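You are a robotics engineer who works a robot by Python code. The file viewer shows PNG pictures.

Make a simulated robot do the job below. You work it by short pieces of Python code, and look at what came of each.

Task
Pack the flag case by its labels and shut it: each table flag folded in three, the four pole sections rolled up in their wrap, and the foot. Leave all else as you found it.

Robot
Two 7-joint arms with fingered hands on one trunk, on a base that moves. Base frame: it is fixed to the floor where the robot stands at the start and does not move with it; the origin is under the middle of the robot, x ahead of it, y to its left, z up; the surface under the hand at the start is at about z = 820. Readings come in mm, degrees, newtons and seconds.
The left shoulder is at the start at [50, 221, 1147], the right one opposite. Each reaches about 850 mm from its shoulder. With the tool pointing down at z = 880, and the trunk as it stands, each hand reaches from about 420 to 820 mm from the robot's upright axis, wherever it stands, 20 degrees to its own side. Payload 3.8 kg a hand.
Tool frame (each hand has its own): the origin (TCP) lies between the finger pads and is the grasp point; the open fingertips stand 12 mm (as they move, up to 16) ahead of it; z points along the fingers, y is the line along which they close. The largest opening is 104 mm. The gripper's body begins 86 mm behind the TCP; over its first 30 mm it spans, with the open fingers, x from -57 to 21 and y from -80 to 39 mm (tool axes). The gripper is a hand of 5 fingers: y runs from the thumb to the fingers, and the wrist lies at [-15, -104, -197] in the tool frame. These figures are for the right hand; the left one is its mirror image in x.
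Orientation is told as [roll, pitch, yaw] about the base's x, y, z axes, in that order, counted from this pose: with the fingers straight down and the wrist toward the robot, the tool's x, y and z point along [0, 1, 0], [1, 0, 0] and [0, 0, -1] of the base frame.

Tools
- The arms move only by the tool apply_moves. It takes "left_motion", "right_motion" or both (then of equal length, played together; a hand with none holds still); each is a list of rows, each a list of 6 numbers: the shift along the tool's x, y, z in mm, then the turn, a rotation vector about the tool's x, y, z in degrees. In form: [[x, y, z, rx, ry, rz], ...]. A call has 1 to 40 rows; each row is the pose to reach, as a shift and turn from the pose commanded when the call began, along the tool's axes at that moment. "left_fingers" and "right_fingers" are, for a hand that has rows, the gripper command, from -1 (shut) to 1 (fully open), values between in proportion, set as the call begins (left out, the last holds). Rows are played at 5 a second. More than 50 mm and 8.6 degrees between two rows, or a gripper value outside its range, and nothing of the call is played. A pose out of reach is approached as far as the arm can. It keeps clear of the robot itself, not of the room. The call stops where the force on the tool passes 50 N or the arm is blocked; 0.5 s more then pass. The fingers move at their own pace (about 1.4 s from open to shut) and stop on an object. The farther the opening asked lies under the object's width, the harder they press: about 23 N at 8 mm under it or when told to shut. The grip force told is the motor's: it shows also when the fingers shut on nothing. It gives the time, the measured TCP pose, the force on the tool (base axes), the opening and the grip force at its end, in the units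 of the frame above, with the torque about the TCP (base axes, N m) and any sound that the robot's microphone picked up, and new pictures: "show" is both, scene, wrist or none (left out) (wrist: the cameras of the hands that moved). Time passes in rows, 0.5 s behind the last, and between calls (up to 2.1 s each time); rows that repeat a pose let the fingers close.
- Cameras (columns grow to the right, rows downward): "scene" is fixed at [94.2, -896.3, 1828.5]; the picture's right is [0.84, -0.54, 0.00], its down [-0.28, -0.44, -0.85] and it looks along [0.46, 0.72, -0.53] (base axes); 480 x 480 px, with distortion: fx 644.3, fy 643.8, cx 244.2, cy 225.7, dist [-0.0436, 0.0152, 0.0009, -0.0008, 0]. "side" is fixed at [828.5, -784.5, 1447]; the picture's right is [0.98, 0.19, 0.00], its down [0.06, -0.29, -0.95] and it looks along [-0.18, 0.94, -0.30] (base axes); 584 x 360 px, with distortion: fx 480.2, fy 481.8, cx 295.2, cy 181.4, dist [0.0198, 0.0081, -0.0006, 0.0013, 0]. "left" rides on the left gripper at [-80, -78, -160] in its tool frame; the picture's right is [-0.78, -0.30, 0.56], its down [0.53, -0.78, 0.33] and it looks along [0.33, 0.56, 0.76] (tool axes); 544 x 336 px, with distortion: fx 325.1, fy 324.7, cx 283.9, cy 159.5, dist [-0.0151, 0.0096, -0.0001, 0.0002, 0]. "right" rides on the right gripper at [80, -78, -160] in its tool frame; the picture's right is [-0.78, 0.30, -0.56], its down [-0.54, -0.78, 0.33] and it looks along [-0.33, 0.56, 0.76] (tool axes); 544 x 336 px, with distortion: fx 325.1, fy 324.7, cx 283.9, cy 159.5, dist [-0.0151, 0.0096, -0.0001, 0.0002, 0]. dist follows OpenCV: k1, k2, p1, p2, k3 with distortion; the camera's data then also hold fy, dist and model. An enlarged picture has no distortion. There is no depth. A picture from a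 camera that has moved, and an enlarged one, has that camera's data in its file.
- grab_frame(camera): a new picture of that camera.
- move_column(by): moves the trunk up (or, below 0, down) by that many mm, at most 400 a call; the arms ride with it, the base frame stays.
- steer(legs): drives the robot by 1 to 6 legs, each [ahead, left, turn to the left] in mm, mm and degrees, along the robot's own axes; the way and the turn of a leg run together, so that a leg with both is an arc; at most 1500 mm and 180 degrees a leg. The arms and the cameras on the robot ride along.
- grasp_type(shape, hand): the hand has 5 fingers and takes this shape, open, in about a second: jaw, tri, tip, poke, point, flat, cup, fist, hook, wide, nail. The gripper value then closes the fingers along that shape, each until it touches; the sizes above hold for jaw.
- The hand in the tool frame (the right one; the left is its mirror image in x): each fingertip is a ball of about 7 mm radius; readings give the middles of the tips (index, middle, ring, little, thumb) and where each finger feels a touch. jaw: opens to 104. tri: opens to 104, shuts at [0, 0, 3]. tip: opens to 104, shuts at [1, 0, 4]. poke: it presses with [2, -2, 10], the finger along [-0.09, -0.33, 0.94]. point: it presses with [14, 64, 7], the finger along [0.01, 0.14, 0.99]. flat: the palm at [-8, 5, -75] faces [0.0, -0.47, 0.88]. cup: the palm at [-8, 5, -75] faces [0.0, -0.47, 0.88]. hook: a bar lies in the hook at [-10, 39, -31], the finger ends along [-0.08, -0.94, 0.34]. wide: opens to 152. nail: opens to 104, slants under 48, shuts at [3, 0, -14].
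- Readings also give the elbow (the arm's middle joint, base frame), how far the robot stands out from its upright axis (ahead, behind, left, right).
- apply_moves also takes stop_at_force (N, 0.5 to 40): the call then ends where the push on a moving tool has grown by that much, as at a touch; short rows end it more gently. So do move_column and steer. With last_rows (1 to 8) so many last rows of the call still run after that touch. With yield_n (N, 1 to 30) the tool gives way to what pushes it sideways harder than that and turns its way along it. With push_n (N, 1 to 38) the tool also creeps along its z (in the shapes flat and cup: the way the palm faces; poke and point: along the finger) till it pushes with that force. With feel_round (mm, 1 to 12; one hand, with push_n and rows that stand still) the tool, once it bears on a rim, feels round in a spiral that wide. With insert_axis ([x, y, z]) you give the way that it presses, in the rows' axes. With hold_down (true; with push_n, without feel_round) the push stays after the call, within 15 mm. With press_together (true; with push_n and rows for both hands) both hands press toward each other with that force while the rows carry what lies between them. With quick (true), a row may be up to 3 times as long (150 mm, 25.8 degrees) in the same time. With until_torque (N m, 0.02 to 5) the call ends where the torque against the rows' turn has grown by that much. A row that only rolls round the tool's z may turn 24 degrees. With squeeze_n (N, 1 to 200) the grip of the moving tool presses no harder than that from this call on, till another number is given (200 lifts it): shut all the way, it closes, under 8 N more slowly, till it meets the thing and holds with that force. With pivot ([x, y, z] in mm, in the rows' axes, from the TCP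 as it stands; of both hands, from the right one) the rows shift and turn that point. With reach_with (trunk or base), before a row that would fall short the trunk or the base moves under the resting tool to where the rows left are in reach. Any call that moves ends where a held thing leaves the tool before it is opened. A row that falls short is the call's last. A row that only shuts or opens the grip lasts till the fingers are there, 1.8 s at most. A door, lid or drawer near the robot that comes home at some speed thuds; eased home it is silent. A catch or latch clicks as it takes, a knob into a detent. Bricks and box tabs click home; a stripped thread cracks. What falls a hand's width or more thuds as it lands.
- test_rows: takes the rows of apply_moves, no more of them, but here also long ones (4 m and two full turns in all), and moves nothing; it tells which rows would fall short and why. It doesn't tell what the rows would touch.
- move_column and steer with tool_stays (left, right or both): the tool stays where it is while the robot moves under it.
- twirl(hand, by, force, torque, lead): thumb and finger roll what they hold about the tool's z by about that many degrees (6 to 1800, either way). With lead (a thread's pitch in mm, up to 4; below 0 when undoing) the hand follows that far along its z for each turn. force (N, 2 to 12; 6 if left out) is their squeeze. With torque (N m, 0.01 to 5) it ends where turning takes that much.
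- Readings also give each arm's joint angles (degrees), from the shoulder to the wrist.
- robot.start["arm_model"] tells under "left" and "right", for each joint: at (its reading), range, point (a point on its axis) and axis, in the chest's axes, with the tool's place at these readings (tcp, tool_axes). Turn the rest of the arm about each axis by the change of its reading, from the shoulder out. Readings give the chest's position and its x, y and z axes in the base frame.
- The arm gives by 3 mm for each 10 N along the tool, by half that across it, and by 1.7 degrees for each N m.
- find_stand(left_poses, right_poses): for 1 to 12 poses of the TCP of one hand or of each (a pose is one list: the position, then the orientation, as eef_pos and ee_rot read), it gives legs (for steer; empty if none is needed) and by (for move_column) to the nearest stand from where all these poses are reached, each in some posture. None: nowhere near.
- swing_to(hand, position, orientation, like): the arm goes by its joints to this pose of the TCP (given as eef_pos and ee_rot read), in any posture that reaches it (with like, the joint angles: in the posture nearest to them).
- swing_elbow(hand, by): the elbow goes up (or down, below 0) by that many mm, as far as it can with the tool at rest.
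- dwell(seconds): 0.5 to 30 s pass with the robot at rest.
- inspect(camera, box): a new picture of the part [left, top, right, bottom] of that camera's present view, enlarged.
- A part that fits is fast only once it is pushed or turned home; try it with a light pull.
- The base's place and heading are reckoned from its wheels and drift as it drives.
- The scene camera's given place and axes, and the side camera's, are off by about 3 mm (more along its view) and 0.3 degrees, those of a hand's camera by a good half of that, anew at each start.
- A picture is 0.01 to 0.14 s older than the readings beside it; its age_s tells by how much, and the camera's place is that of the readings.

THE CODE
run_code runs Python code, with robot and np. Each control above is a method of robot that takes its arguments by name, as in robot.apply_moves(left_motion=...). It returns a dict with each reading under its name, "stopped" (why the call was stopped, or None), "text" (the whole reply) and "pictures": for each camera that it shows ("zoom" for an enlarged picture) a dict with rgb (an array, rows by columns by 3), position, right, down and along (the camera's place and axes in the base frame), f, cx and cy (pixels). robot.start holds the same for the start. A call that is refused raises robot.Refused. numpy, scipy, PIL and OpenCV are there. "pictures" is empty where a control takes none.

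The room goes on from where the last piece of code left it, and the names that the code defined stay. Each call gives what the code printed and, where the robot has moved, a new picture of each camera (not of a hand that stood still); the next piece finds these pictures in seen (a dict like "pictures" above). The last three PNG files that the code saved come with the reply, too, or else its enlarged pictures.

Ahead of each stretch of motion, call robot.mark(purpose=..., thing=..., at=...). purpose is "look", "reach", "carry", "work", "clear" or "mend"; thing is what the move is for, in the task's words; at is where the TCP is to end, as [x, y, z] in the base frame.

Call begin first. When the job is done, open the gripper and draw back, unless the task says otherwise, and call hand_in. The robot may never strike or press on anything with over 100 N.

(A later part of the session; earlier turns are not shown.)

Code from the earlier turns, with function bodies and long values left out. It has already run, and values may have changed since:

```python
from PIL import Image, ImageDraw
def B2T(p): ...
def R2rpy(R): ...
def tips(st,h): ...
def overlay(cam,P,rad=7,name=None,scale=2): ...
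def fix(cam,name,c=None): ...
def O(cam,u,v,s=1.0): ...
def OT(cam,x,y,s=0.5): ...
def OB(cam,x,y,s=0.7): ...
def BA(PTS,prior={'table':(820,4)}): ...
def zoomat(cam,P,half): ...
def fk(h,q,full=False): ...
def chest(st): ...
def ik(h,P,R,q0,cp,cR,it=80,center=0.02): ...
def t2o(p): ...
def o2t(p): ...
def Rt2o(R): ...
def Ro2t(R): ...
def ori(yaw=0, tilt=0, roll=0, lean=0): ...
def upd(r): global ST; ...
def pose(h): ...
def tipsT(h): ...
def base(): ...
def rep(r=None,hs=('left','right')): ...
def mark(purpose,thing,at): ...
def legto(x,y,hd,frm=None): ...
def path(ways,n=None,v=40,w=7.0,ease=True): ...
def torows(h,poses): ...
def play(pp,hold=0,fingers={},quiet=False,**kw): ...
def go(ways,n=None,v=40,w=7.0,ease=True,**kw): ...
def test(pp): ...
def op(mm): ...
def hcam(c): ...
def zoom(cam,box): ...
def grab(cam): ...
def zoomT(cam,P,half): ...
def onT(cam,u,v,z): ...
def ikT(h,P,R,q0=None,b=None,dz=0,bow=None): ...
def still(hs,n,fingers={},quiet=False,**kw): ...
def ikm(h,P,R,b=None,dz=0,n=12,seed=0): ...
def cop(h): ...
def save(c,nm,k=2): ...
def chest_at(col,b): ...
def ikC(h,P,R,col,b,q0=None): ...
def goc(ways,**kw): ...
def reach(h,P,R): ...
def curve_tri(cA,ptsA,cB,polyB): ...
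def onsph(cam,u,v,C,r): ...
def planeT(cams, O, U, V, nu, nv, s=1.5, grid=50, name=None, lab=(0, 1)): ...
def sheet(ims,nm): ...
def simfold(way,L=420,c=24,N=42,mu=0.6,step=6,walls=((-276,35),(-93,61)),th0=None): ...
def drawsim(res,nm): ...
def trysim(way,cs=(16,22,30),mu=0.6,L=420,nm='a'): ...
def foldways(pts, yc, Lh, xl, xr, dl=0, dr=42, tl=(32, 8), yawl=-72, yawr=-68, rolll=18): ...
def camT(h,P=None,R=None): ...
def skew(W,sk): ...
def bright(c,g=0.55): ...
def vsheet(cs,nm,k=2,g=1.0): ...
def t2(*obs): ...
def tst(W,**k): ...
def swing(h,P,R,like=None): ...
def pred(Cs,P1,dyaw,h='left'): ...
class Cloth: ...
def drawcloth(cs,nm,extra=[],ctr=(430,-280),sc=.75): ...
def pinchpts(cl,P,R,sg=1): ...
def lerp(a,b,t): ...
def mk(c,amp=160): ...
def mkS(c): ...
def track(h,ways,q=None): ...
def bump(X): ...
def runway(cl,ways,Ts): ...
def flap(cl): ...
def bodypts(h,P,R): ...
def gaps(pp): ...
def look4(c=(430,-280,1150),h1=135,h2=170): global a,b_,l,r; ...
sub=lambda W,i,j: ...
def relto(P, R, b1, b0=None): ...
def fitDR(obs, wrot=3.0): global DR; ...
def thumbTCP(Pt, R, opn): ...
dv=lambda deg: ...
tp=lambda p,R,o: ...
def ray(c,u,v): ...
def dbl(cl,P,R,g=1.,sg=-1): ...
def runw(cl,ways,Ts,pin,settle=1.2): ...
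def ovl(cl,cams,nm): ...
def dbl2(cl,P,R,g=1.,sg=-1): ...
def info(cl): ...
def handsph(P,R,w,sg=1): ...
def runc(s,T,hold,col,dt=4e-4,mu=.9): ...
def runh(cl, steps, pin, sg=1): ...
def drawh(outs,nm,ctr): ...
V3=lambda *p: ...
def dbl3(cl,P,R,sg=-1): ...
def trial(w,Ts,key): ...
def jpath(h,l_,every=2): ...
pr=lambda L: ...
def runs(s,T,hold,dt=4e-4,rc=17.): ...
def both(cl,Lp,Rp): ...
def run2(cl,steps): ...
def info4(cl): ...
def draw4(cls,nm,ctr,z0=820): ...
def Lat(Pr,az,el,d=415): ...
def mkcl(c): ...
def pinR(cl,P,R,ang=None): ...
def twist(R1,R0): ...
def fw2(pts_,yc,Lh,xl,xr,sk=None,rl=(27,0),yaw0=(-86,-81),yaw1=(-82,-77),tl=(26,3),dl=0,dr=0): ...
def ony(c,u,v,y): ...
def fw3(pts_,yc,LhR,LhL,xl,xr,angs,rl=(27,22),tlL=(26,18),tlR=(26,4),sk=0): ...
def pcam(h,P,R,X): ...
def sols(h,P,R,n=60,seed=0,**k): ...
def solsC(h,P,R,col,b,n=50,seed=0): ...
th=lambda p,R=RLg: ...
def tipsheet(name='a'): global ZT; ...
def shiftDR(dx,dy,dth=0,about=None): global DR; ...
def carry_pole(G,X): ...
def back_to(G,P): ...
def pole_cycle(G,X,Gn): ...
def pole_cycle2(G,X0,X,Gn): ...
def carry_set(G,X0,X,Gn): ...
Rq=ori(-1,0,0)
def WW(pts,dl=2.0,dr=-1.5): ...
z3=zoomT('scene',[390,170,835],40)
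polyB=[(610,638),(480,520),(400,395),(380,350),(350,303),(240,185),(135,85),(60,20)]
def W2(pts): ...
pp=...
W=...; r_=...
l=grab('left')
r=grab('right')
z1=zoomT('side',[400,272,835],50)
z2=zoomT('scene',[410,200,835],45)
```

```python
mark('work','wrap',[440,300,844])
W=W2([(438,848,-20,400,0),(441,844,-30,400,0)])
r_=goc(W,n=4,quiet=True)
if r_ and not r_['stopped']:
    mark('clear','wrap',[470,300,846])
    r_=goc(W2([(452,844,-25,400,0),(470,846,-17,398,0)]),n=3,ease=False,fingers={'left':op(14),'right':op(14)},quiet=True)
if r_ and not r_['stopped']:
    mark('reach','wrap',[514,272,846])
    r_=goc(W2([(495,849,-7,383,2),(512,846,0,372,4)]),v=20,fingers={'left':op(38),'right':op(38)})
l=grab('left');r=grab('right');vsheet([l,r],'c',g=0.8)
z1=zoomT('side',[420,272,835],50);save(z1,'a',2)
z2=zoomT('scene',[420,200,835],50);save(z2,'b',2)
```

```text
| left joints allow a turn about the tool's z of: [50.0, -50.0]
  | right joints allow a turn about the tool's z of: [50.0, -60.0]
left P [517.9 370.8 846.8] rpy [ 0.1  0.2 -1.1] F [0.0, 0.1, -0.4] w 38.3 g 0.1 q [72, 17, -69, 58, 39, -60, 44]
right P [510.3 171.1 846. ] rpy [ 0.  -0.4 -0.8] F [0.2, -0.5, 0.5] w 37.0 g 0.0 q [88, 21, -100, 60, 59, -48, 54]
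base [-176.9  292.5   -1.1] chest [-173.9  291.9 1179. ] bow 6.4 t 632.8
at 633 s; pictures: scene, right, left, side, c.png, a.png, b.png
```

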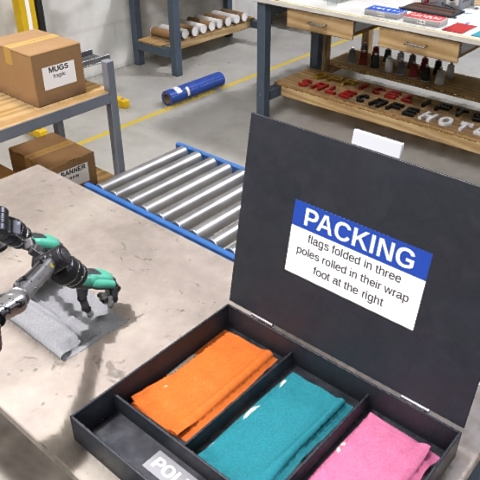

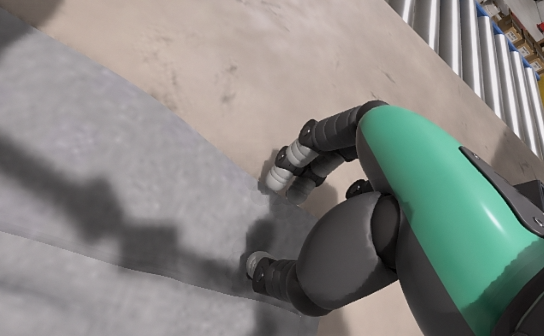

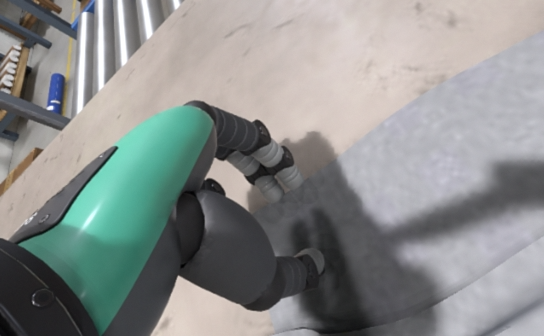

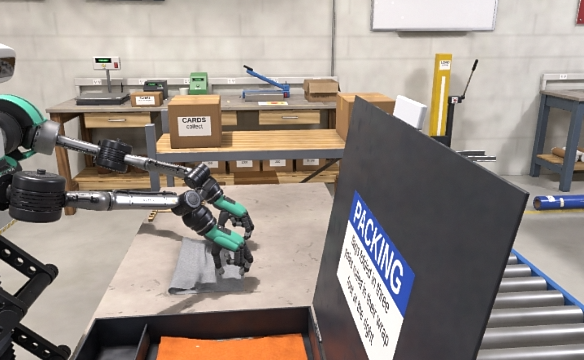

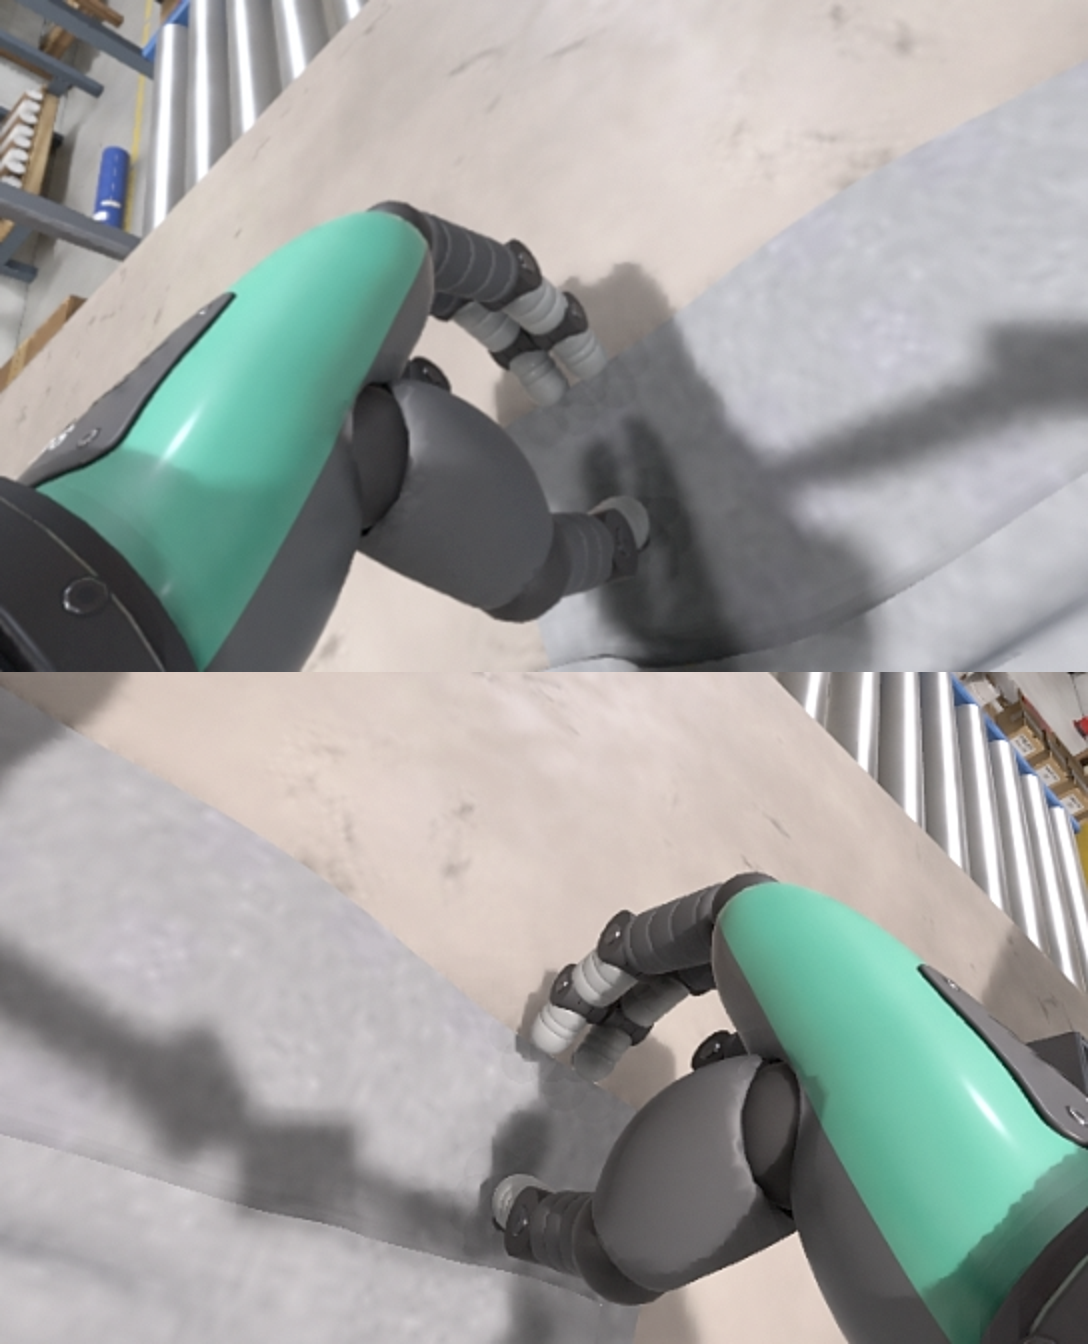

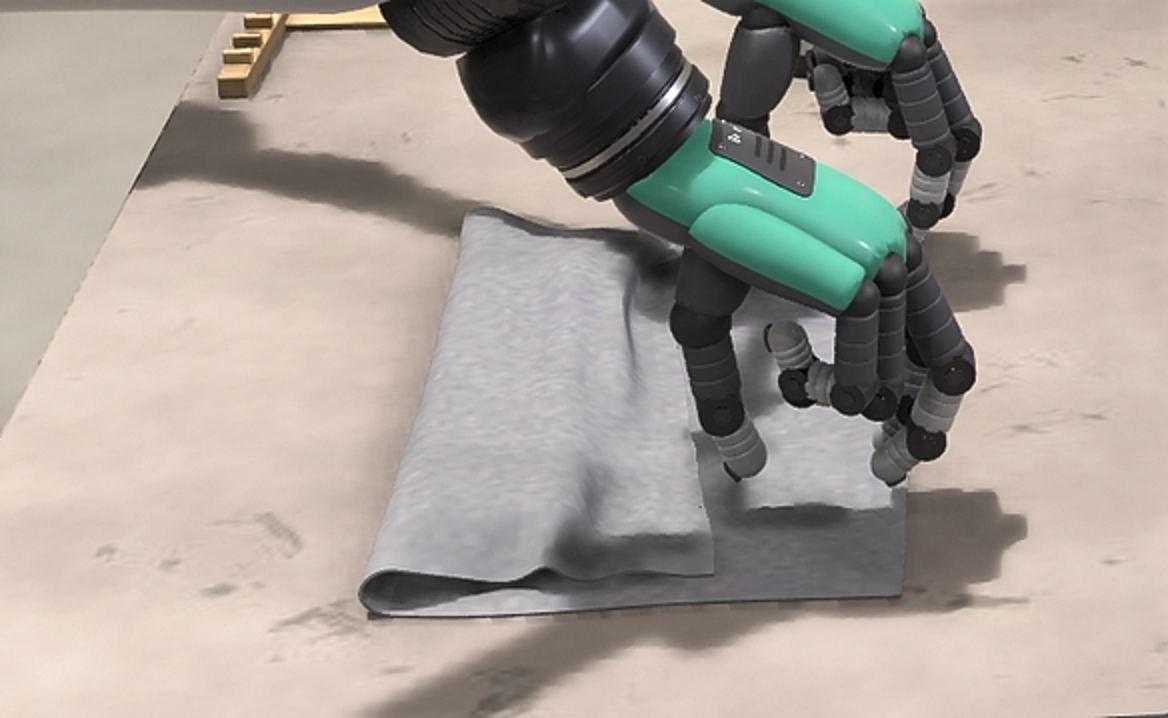

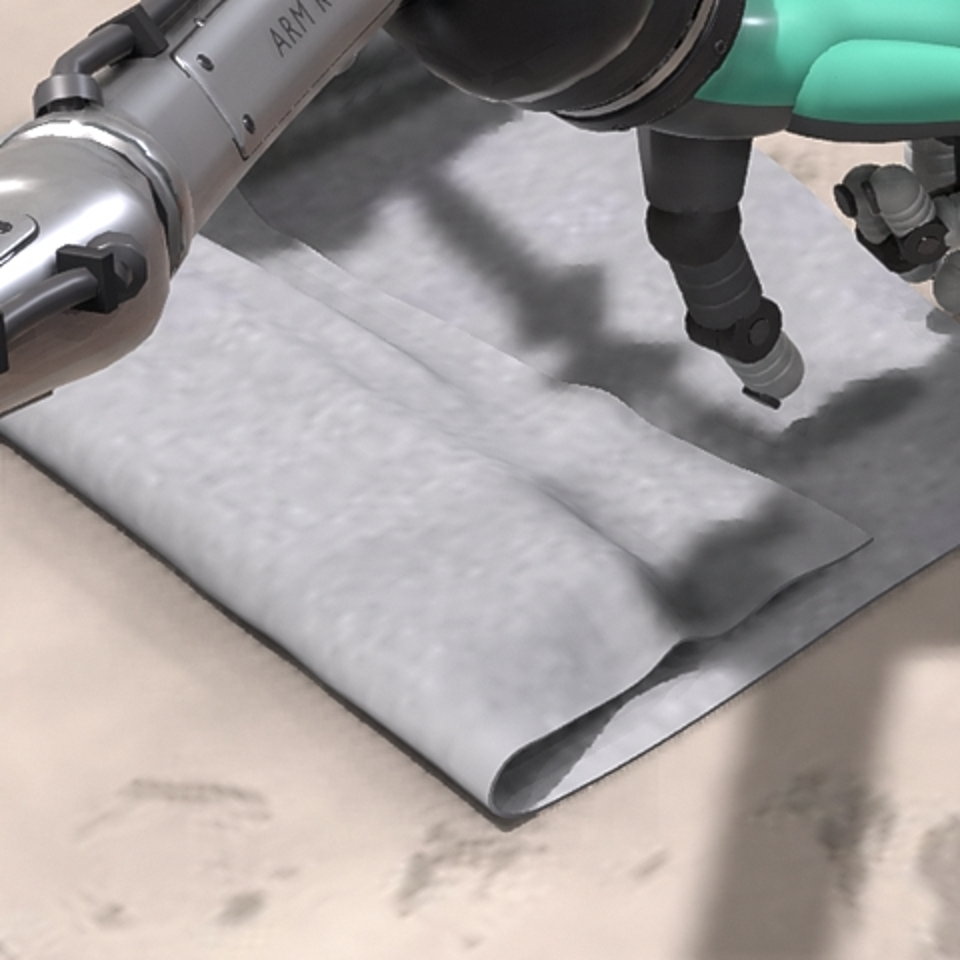

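```python
print('corner',t2((z1,714,574),(z2,873,540)),'near bend',t2((z1,359,592),(z2,491,790)))
print('flap edge R',[onT(r,u/2,(v-672)/2,823).round() for u,v in[(600,1303),(480,1268),(330,1225),(200,1190),(5,1137)]])
print('flap edge L',[onT(l,u/2,v/2,823).round() for u,v in[(560,662),(740,655),(860,615),(960,555),(1085,478)]])
print('far edge',[onT(l,u/2,v/2,821).round() for u,v in[(510,428),(600,372),(700,297),(800,217),(1000,100)]],[onT(r,u/2,(v-672)/2,821).round() for u,v in[(630,1110),(510,1035),(400,945),(250,835)]])
print('near bend',[onT(z1,u/2,v/2,829).round() for u,v in[(464,218),(425,390),(360,590)]])
print('far pole shoulder',[onT(z1,u/2,v/2,833).round() for u,v in[(632,290),(600,400),(590,490)]],[onT(z2,u/2,v/2,834).round() for u,v in[(650,585),(540,480),(370,385)]])
```

```text
corner (array([477.9, 125. , 821.6]), [0.3, 0.3]) near bend (array([358. , 111.3, 830.4]), [1.4, 1.4])
flap edge R [array([475., 122., 823.]), array([470., 165., 823.]), array([464., 210., 823.]), array([460., 242., 823.]), array([454., 282., 823.])]
flap edge L [array([469., 416., 823.]), array([452., 361., 823.]), array([449., 329., 823.]), array([452., 301., 823.]), array([456., 270., 823.])]
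far edge [array([549., 409., 821.]), array([548., 368., 821.]), array([550., 324., 821.]), array([554., 285., 821.]), array([549., 224., 821.])] [array([542., 127., 821.]), array([542., 183., 821.]), array([549., 230., 821.]), array([554., 284., 821.])]
near bend [array([352., 430., 829.]), array([358., 265., 829.]), array([357., 113., 829.])]
far pole shoulder [array([432., 341., 833.]), array([428., 242., 833.]), array([431., 170., 833.])] [array([424., 140., 834.]), array([430., 192., 834.]), array([423., 254., 834.])]
at 633 s; pictures: none, as the robot has not moved
```

```python
mark('reach','wrap',[435,272,849])
W=W2([(478,858,0,371,0),(445,860,0,371,0),(435,851,0,371,0)])
r_=goc(W,v=25,fingers={'left':op(11),'right':op(11)},quiet=True)
if r_ and not r_['stopped']:
    r_=still(['left','right'],4,push_n=3.5)
    for h in('left','right'): print(h,cop(h));print(tipsT(h)[[0,1,4]])
l=grab('left');r=grab('right');vsheet([l,r],'c',g=0.8)
z1=zoomT('side',[420,272,835],50);save(z1,'a',2)
```

```text
| left_mean force: [0.23, 0.38, 2.22]
  | left_touch: [-, -, -, -, [-3.7, -15.1, 12.0]]
  | right_mean force: [-0.05, 0.08, -0.19]
  | left joints allow a turn about the tool's z of: [100.0, -90.0]
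  | right joints allow a turn about the tool's z of: [90.0, -100.0]
left P [434.9 372.1 847.9] rpy [ 0.  -0.1 -1. ] F [-0.2, 0.1, 3.7] w 11.7 g 0.2 q [66, 30, -69, 86, 34, -69, 56]
right P [436.9 172.2 846.8] rpy [-0.2  0.1 -1.3] F [0.4, -0.5, 1.3] w 11.9 g 0.0 q [90, 33, -103, 86, 50, -55, 70]
base [-176.9  292.5   -1.1] chest [-174.1  291.8 1178.6] bow 6.5 t 635.7
left (array([-4.7, -3.9]), array([ 0.2, -0.1, -3.7]))
[[447.3 363.7 843.9]
 [448.1 381.3 843.5]
 [422.8 371.9 846.5]]
right (array([19.8,  3.1]), array([-0.6,  0.2, -1.3]))
[[449.1 180.7 842.4]
 [449.8 164.9 843.1]
 [423.9 172.3 843.2]]
at 636 s; pictures: scene, right, left, side, c.png, a.png
```

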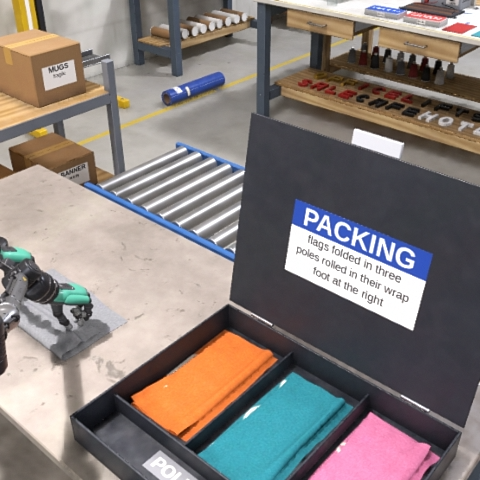

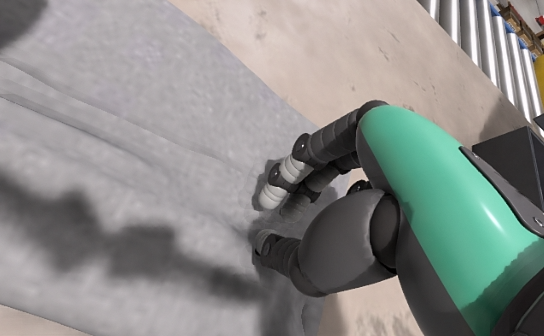

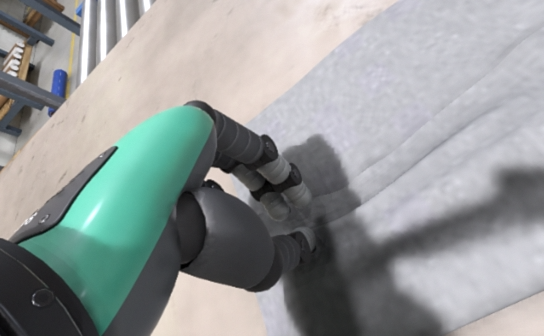

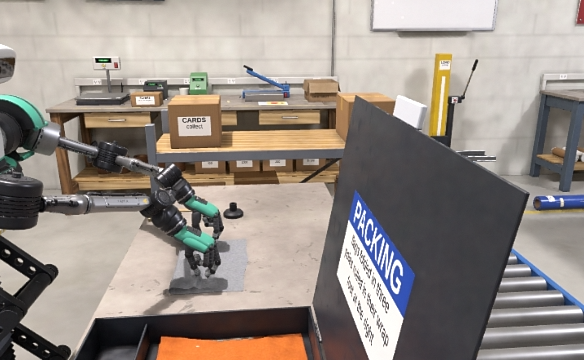

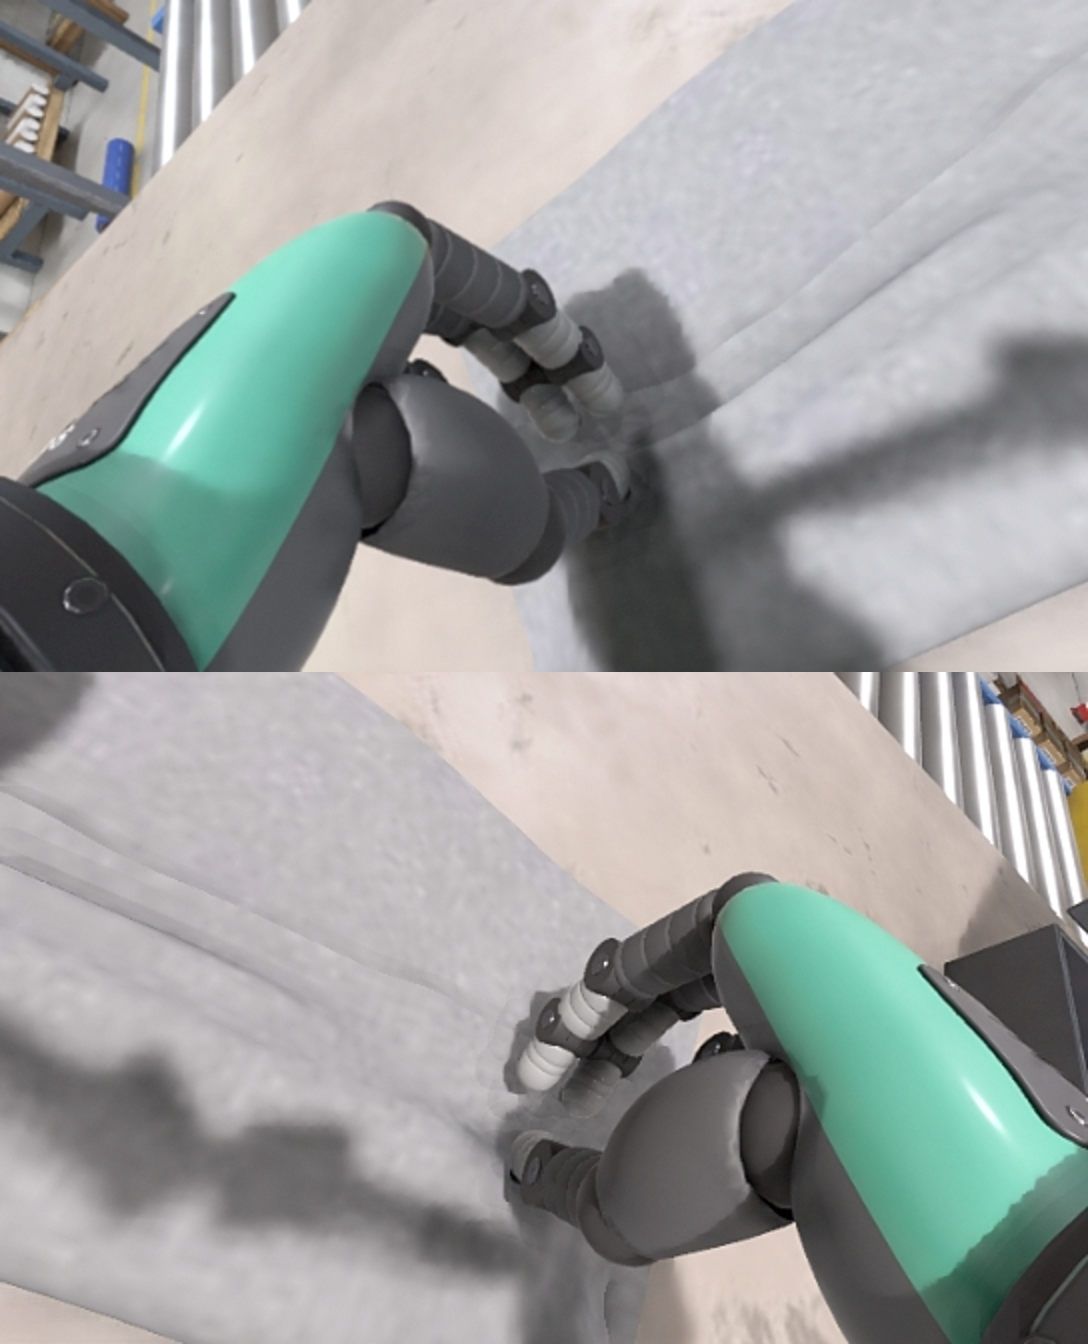

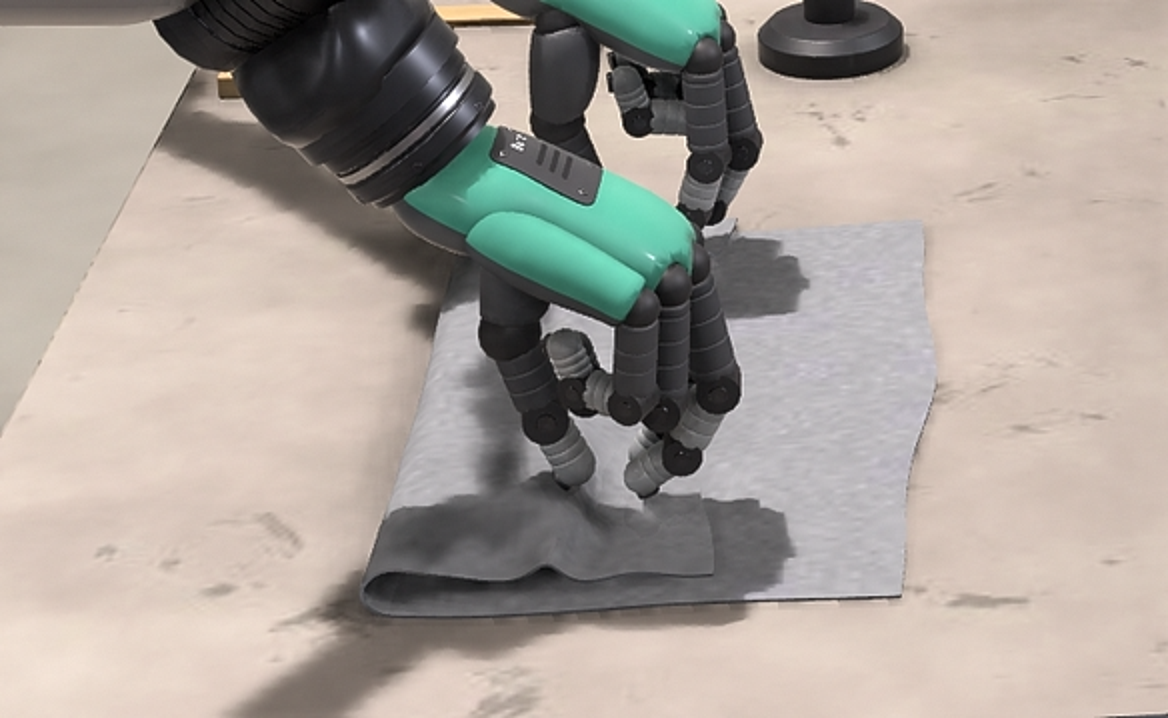

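```python
mark('work','wrap',[390,272,847])
rows=[[0,-y,0,0,0,0] for y in(3,8,14,20,26,32,38,43,46)]
res=upd(robot.apply_moves(left_motion=rows,right_motion=rows));rep(res)
for h in('left','right'): print(h,cop(h));print(tipsT(h)[[0,1,4]])
l=grab('left');r=grab('right');vsheet([l,r],'c',g=0.8)
z1=zoomT('side',[420,272,835],50);save(z1,'a',2)
z2=zoomT('scene',[410,200,835],50);save(z2,'b',2)
```

```text
| left_touch: [-, -, -, -, [-3.1, -16.3, 12.0]]
  | right_touch: [-, -, -, -, [3.6, -16.1, 11.7]]
  | left joints allow a turn about the tool's z of: [130.0, -120.0]
  | right joints allow a turn about the tool's z of: [120.0, -130.0]
left P [386.7 372.7 845.9] rpy [ 0.  -0.1 -1. ] F [-0.2, 0.1, 2.0] w 11.8 g 0.0 q [62, 36, -69, 99, 31, -74, 61]
right P [391.2 172.1 846.3] rpy [-0.2  0.1 -1.3] F [1.0, 0.3, 3.0] w 12.6 g 0.1 q [90, 39, -103, 98, 45, -60, 76]
base [-176.9  292.5   -1.1] chest [-173.9  291.9 1178.6] bow 6.5 t 638.3
left (array([19.7,  2.7]), array([ 0.2, -0.2, -2. ]))
[[399.1 364.3 841.9]
 [399.9 381.9 841.5]
 [372.4 372.8 842.6]]
right (array([10.7, -3.8]), array([-0.,  1., -3.]))
[[403.4 180.6 841.9]
 [404.1 164.8 842.6]
 [378.2 172.2 842.7]]
at 639 s; pictures: scene, right, left, side, c.png, a.png, b.png
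```

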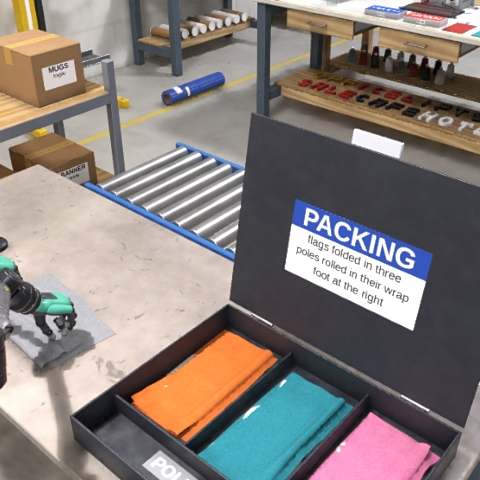

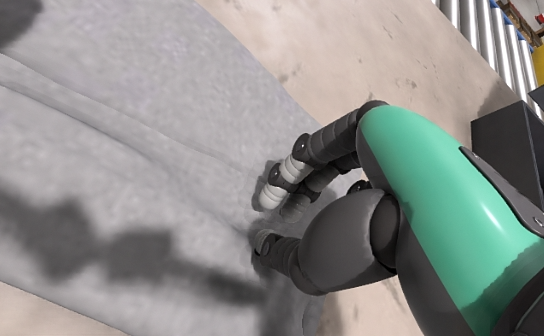

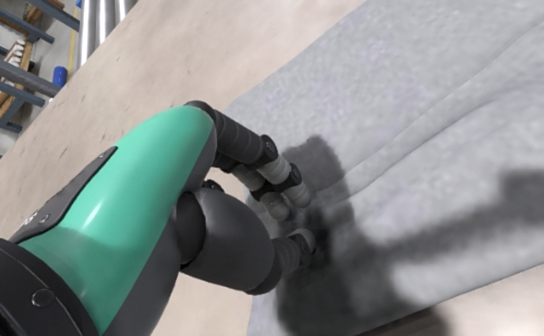

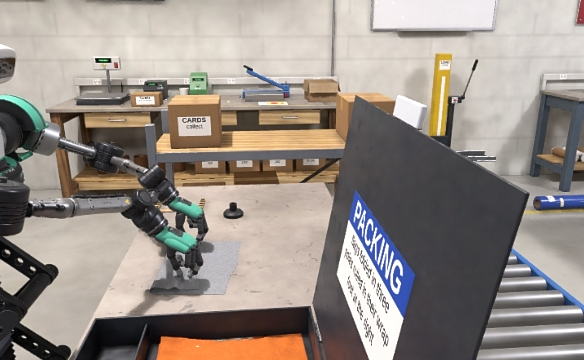

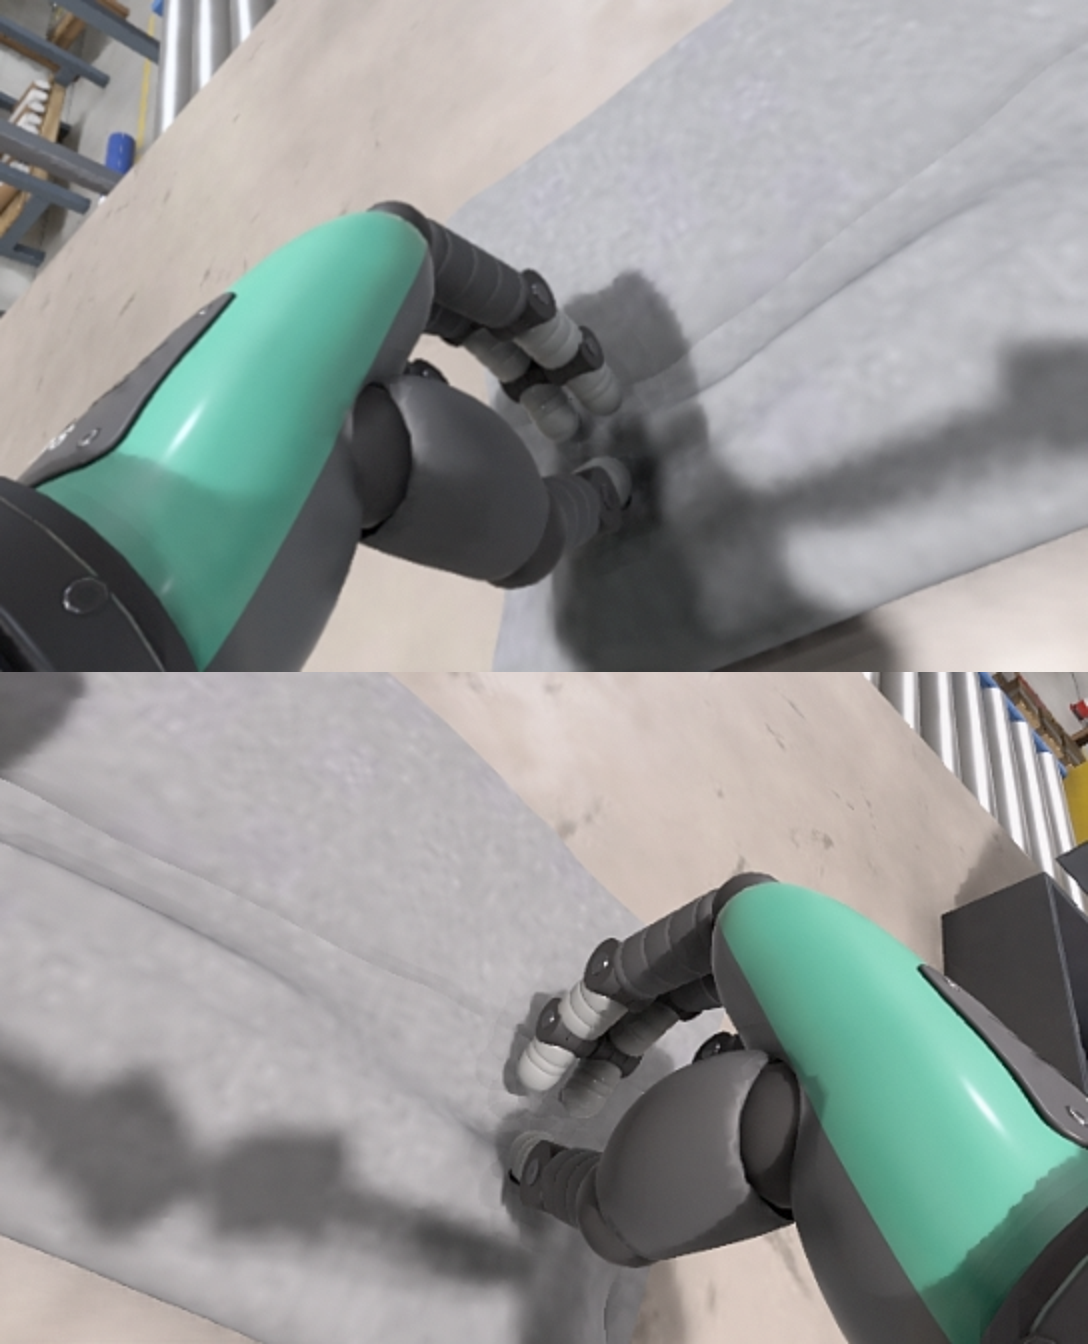

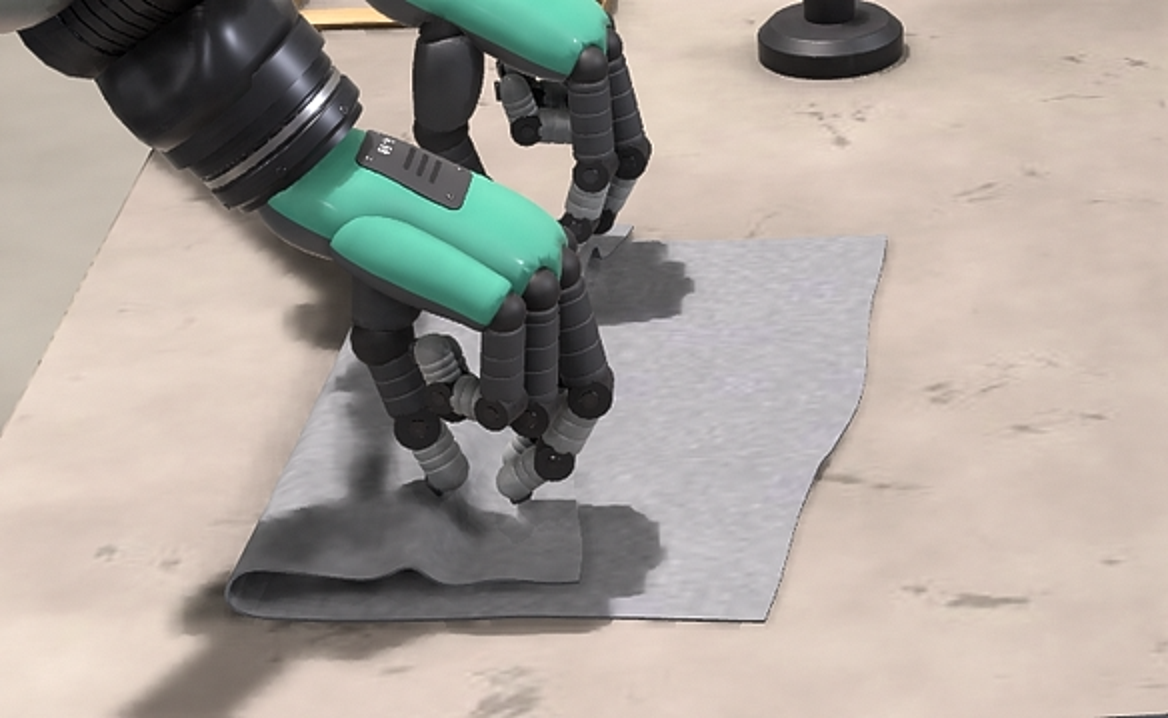

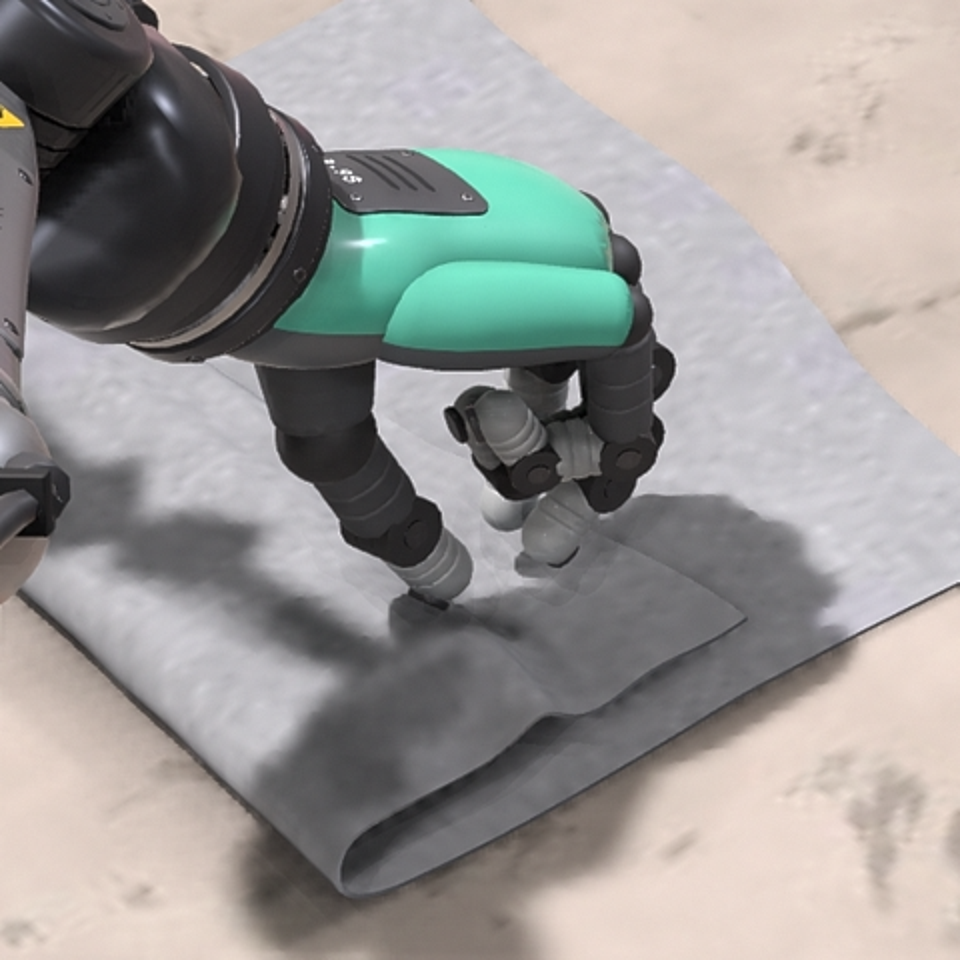

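```python
print('corner',t2((z1,579,581),(z2,747,618)),'near bend',t2((z1,225,598),(z2,341,872)))
print('far corners',onT(z1,766/2,620/2,821).round(),onT(z1,887/2,236/2,821).round(),'flap L corner',onT(z1,633/2,227/2,826).round())
print('far edge side',[onT(z1,u/2,v/2,821).round() for u,v in[(872,300),(865,385),(845,430),(820,468),(795,525)]])
print('flap edge R',[onT(r,u/2,(v-672)/2,823).round() for u,v in[(480,1010),(330,945),(200,880),(5,782)]])
print('flap edge L',[onT(l,u/2,v/2,823).round() for u,v in[(630,382),(690,347),(800,262),(900,185),(1080,35)]])
print('ridge L',[onT(l,u/2,v/2,833).round() for u,v in[(710,385),(850,285),(980,200)]],'ridge R',[onT(r,u/2,(v-672)/2,833).round() for u,v in[(480,1135),(250,970),(60,860)]])
print('near bend',[onT(l,u/2,v/2,829).round() for u,v in[(720,668),(880,605),(1085,528)]],[onT(r,u/2,(v-672)/2,829).round() for u,v in[(250,1342),(5,1238)]])
a=zoomT('left',[390,350,830],90);b=zoomT('right',[380,200,830],90)
def ce(c):
    g=c['rgb'].astype(float).mean(2);import cv2
    g=cv2.GaussianBlur(g,(0,0),1.5);lo=cv2.GaussianBlur(np.log(g+5),(0,0),25)
    return np.clip(128+900*(np.log(g+5)-lo),0,255).astype(np.uint8)
Image.fromarray(np.vstack([ce(l),ce(r)])).resize((1088,1344),Image.BICUBIC).save('a.png')
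```

```text
corner (array([430.8, 124.5, 821.7]), [0.1, 0.1]) near bend (array([311.9, 115.2, 828.8]), [1.9, 1.9])
far corners [498.  93. 821.] [535. 412. 821.] flap L corner [425. 420. 826.]
far edge side [array([529., 348., 821.]), array([528., 270., 821.]), array([521., 232., 821.]), array([513., 202., 821.]), array([505., 159., 821.])]
flap edge R [array([422., 199., 823.]), array([414., 250., 823.]), array([410., 288., 823.]), array([406., 335., 823.])]
flap edge L [array([408., 362., 823.]), array([406., 338., 823.]), array([411., 296., 823.]), array([414., 261., 823.]), array([422., 204., 823.])]
ridge L [array([387., 336., 833.]), array([391., 289., 833.]), array([392., 252., 833.])] ridge R [array([380., 186., 833.]), array([390., 264., 833.]), array([391., 312., 833.])]
near bend [array([321., 368., 829.]), array([319., 325., 829.]), array([317., 280., 829.])] [array([313., 219., 829.]), array([316., 272., 829.])]
at 639 s; pictures: a.png
```

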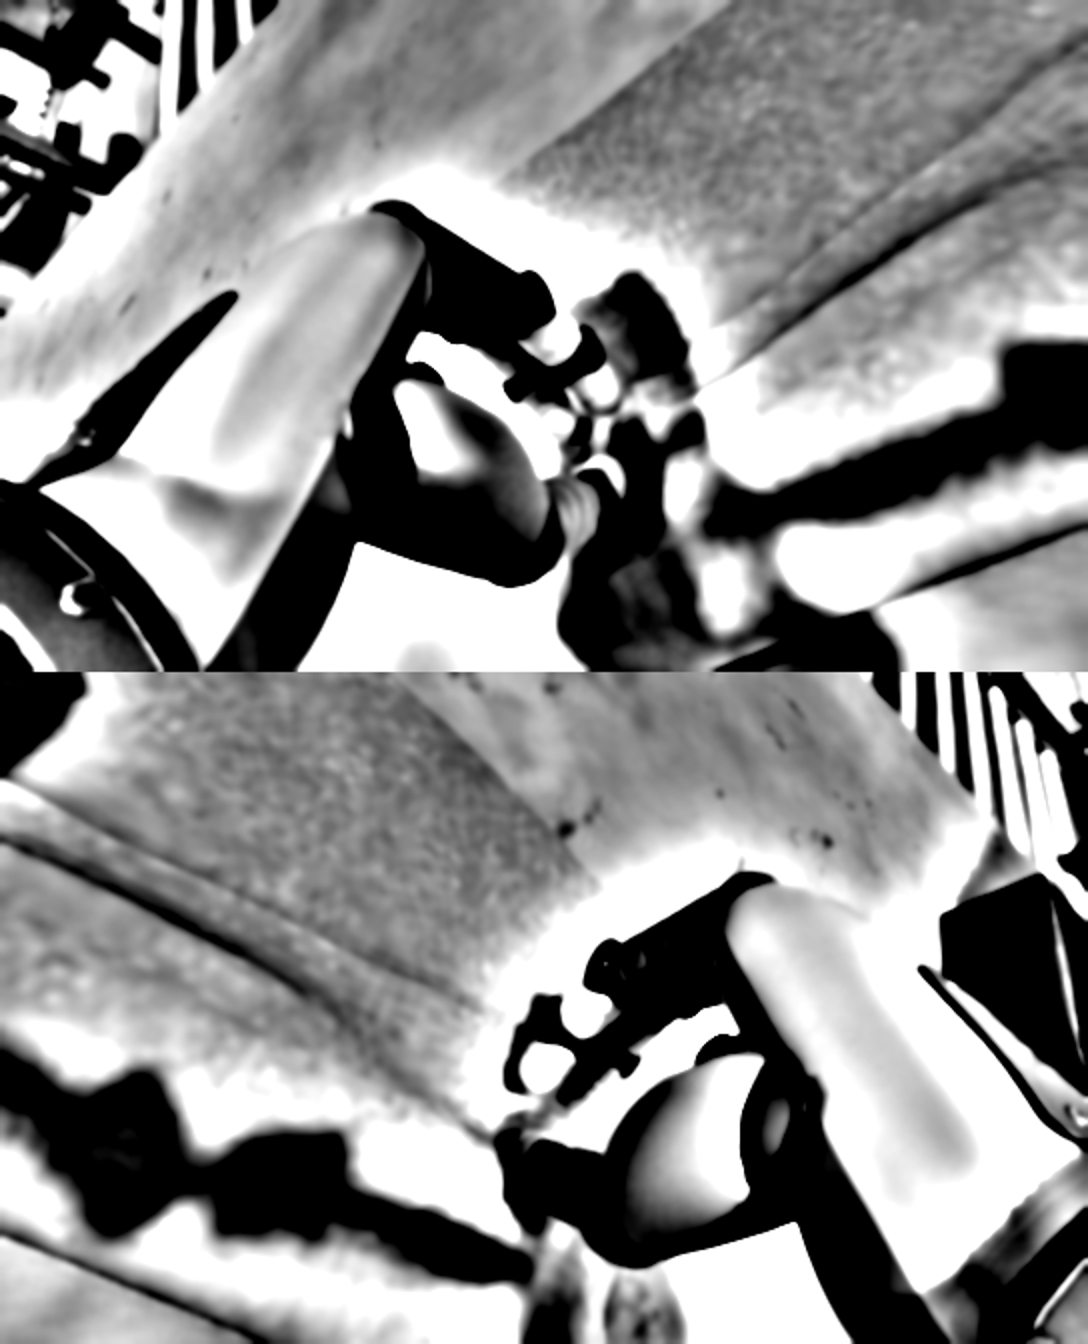

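```python
mark('mend','wrap',[407,172,839])
W={'right':[([400,172,850],ori(-1,-2,0)),([407,172,848],ori(-1,-7,0)),([407,172,841],ori(-1,-13,0))]}
r_=goc(W,n=5,fingers={'right':op(46)},quiet=True)
if r_ and not r_['stopped']:
    r_=still(['right'],4,push_n=6)
    for h in('right',): print(h,cop(h));print(tipsT(h)[[0,1,4]])
r=grab('right');save(r,'c')
z1=zoomT('side',[400,200,835],45);save(z1,'a',2)
```

```text
| left_mean force: [-0.01, 0.11, 0.15]
  | right_mean force: [0.43, 0.27, 4.13]
  | right joints allow a turn about the tool's z of: [80.0, -90.0]
right P [404.5 173.4 840.4] rpy [ 0.4 13.1 -0.9] F [0.6, -0.3, 5.8] w 45.9 g 0.0 q [90, 32, -101, 82, 66, -61, 58]
base [-176.9  292.5   -1.1] chest [-174.5  291.7 1179.8] bow 6.4 t 641.0
right (array([ -0.6, -34.1]), array([-0.4, -0.9, -5.8]))
[[433.3 181.9 830. ]
 [433.2 164.8 829.5]
 [372.4 173.3 844.1]]
at 641 s; pictures: scene, right, side, c.png, a.png
```

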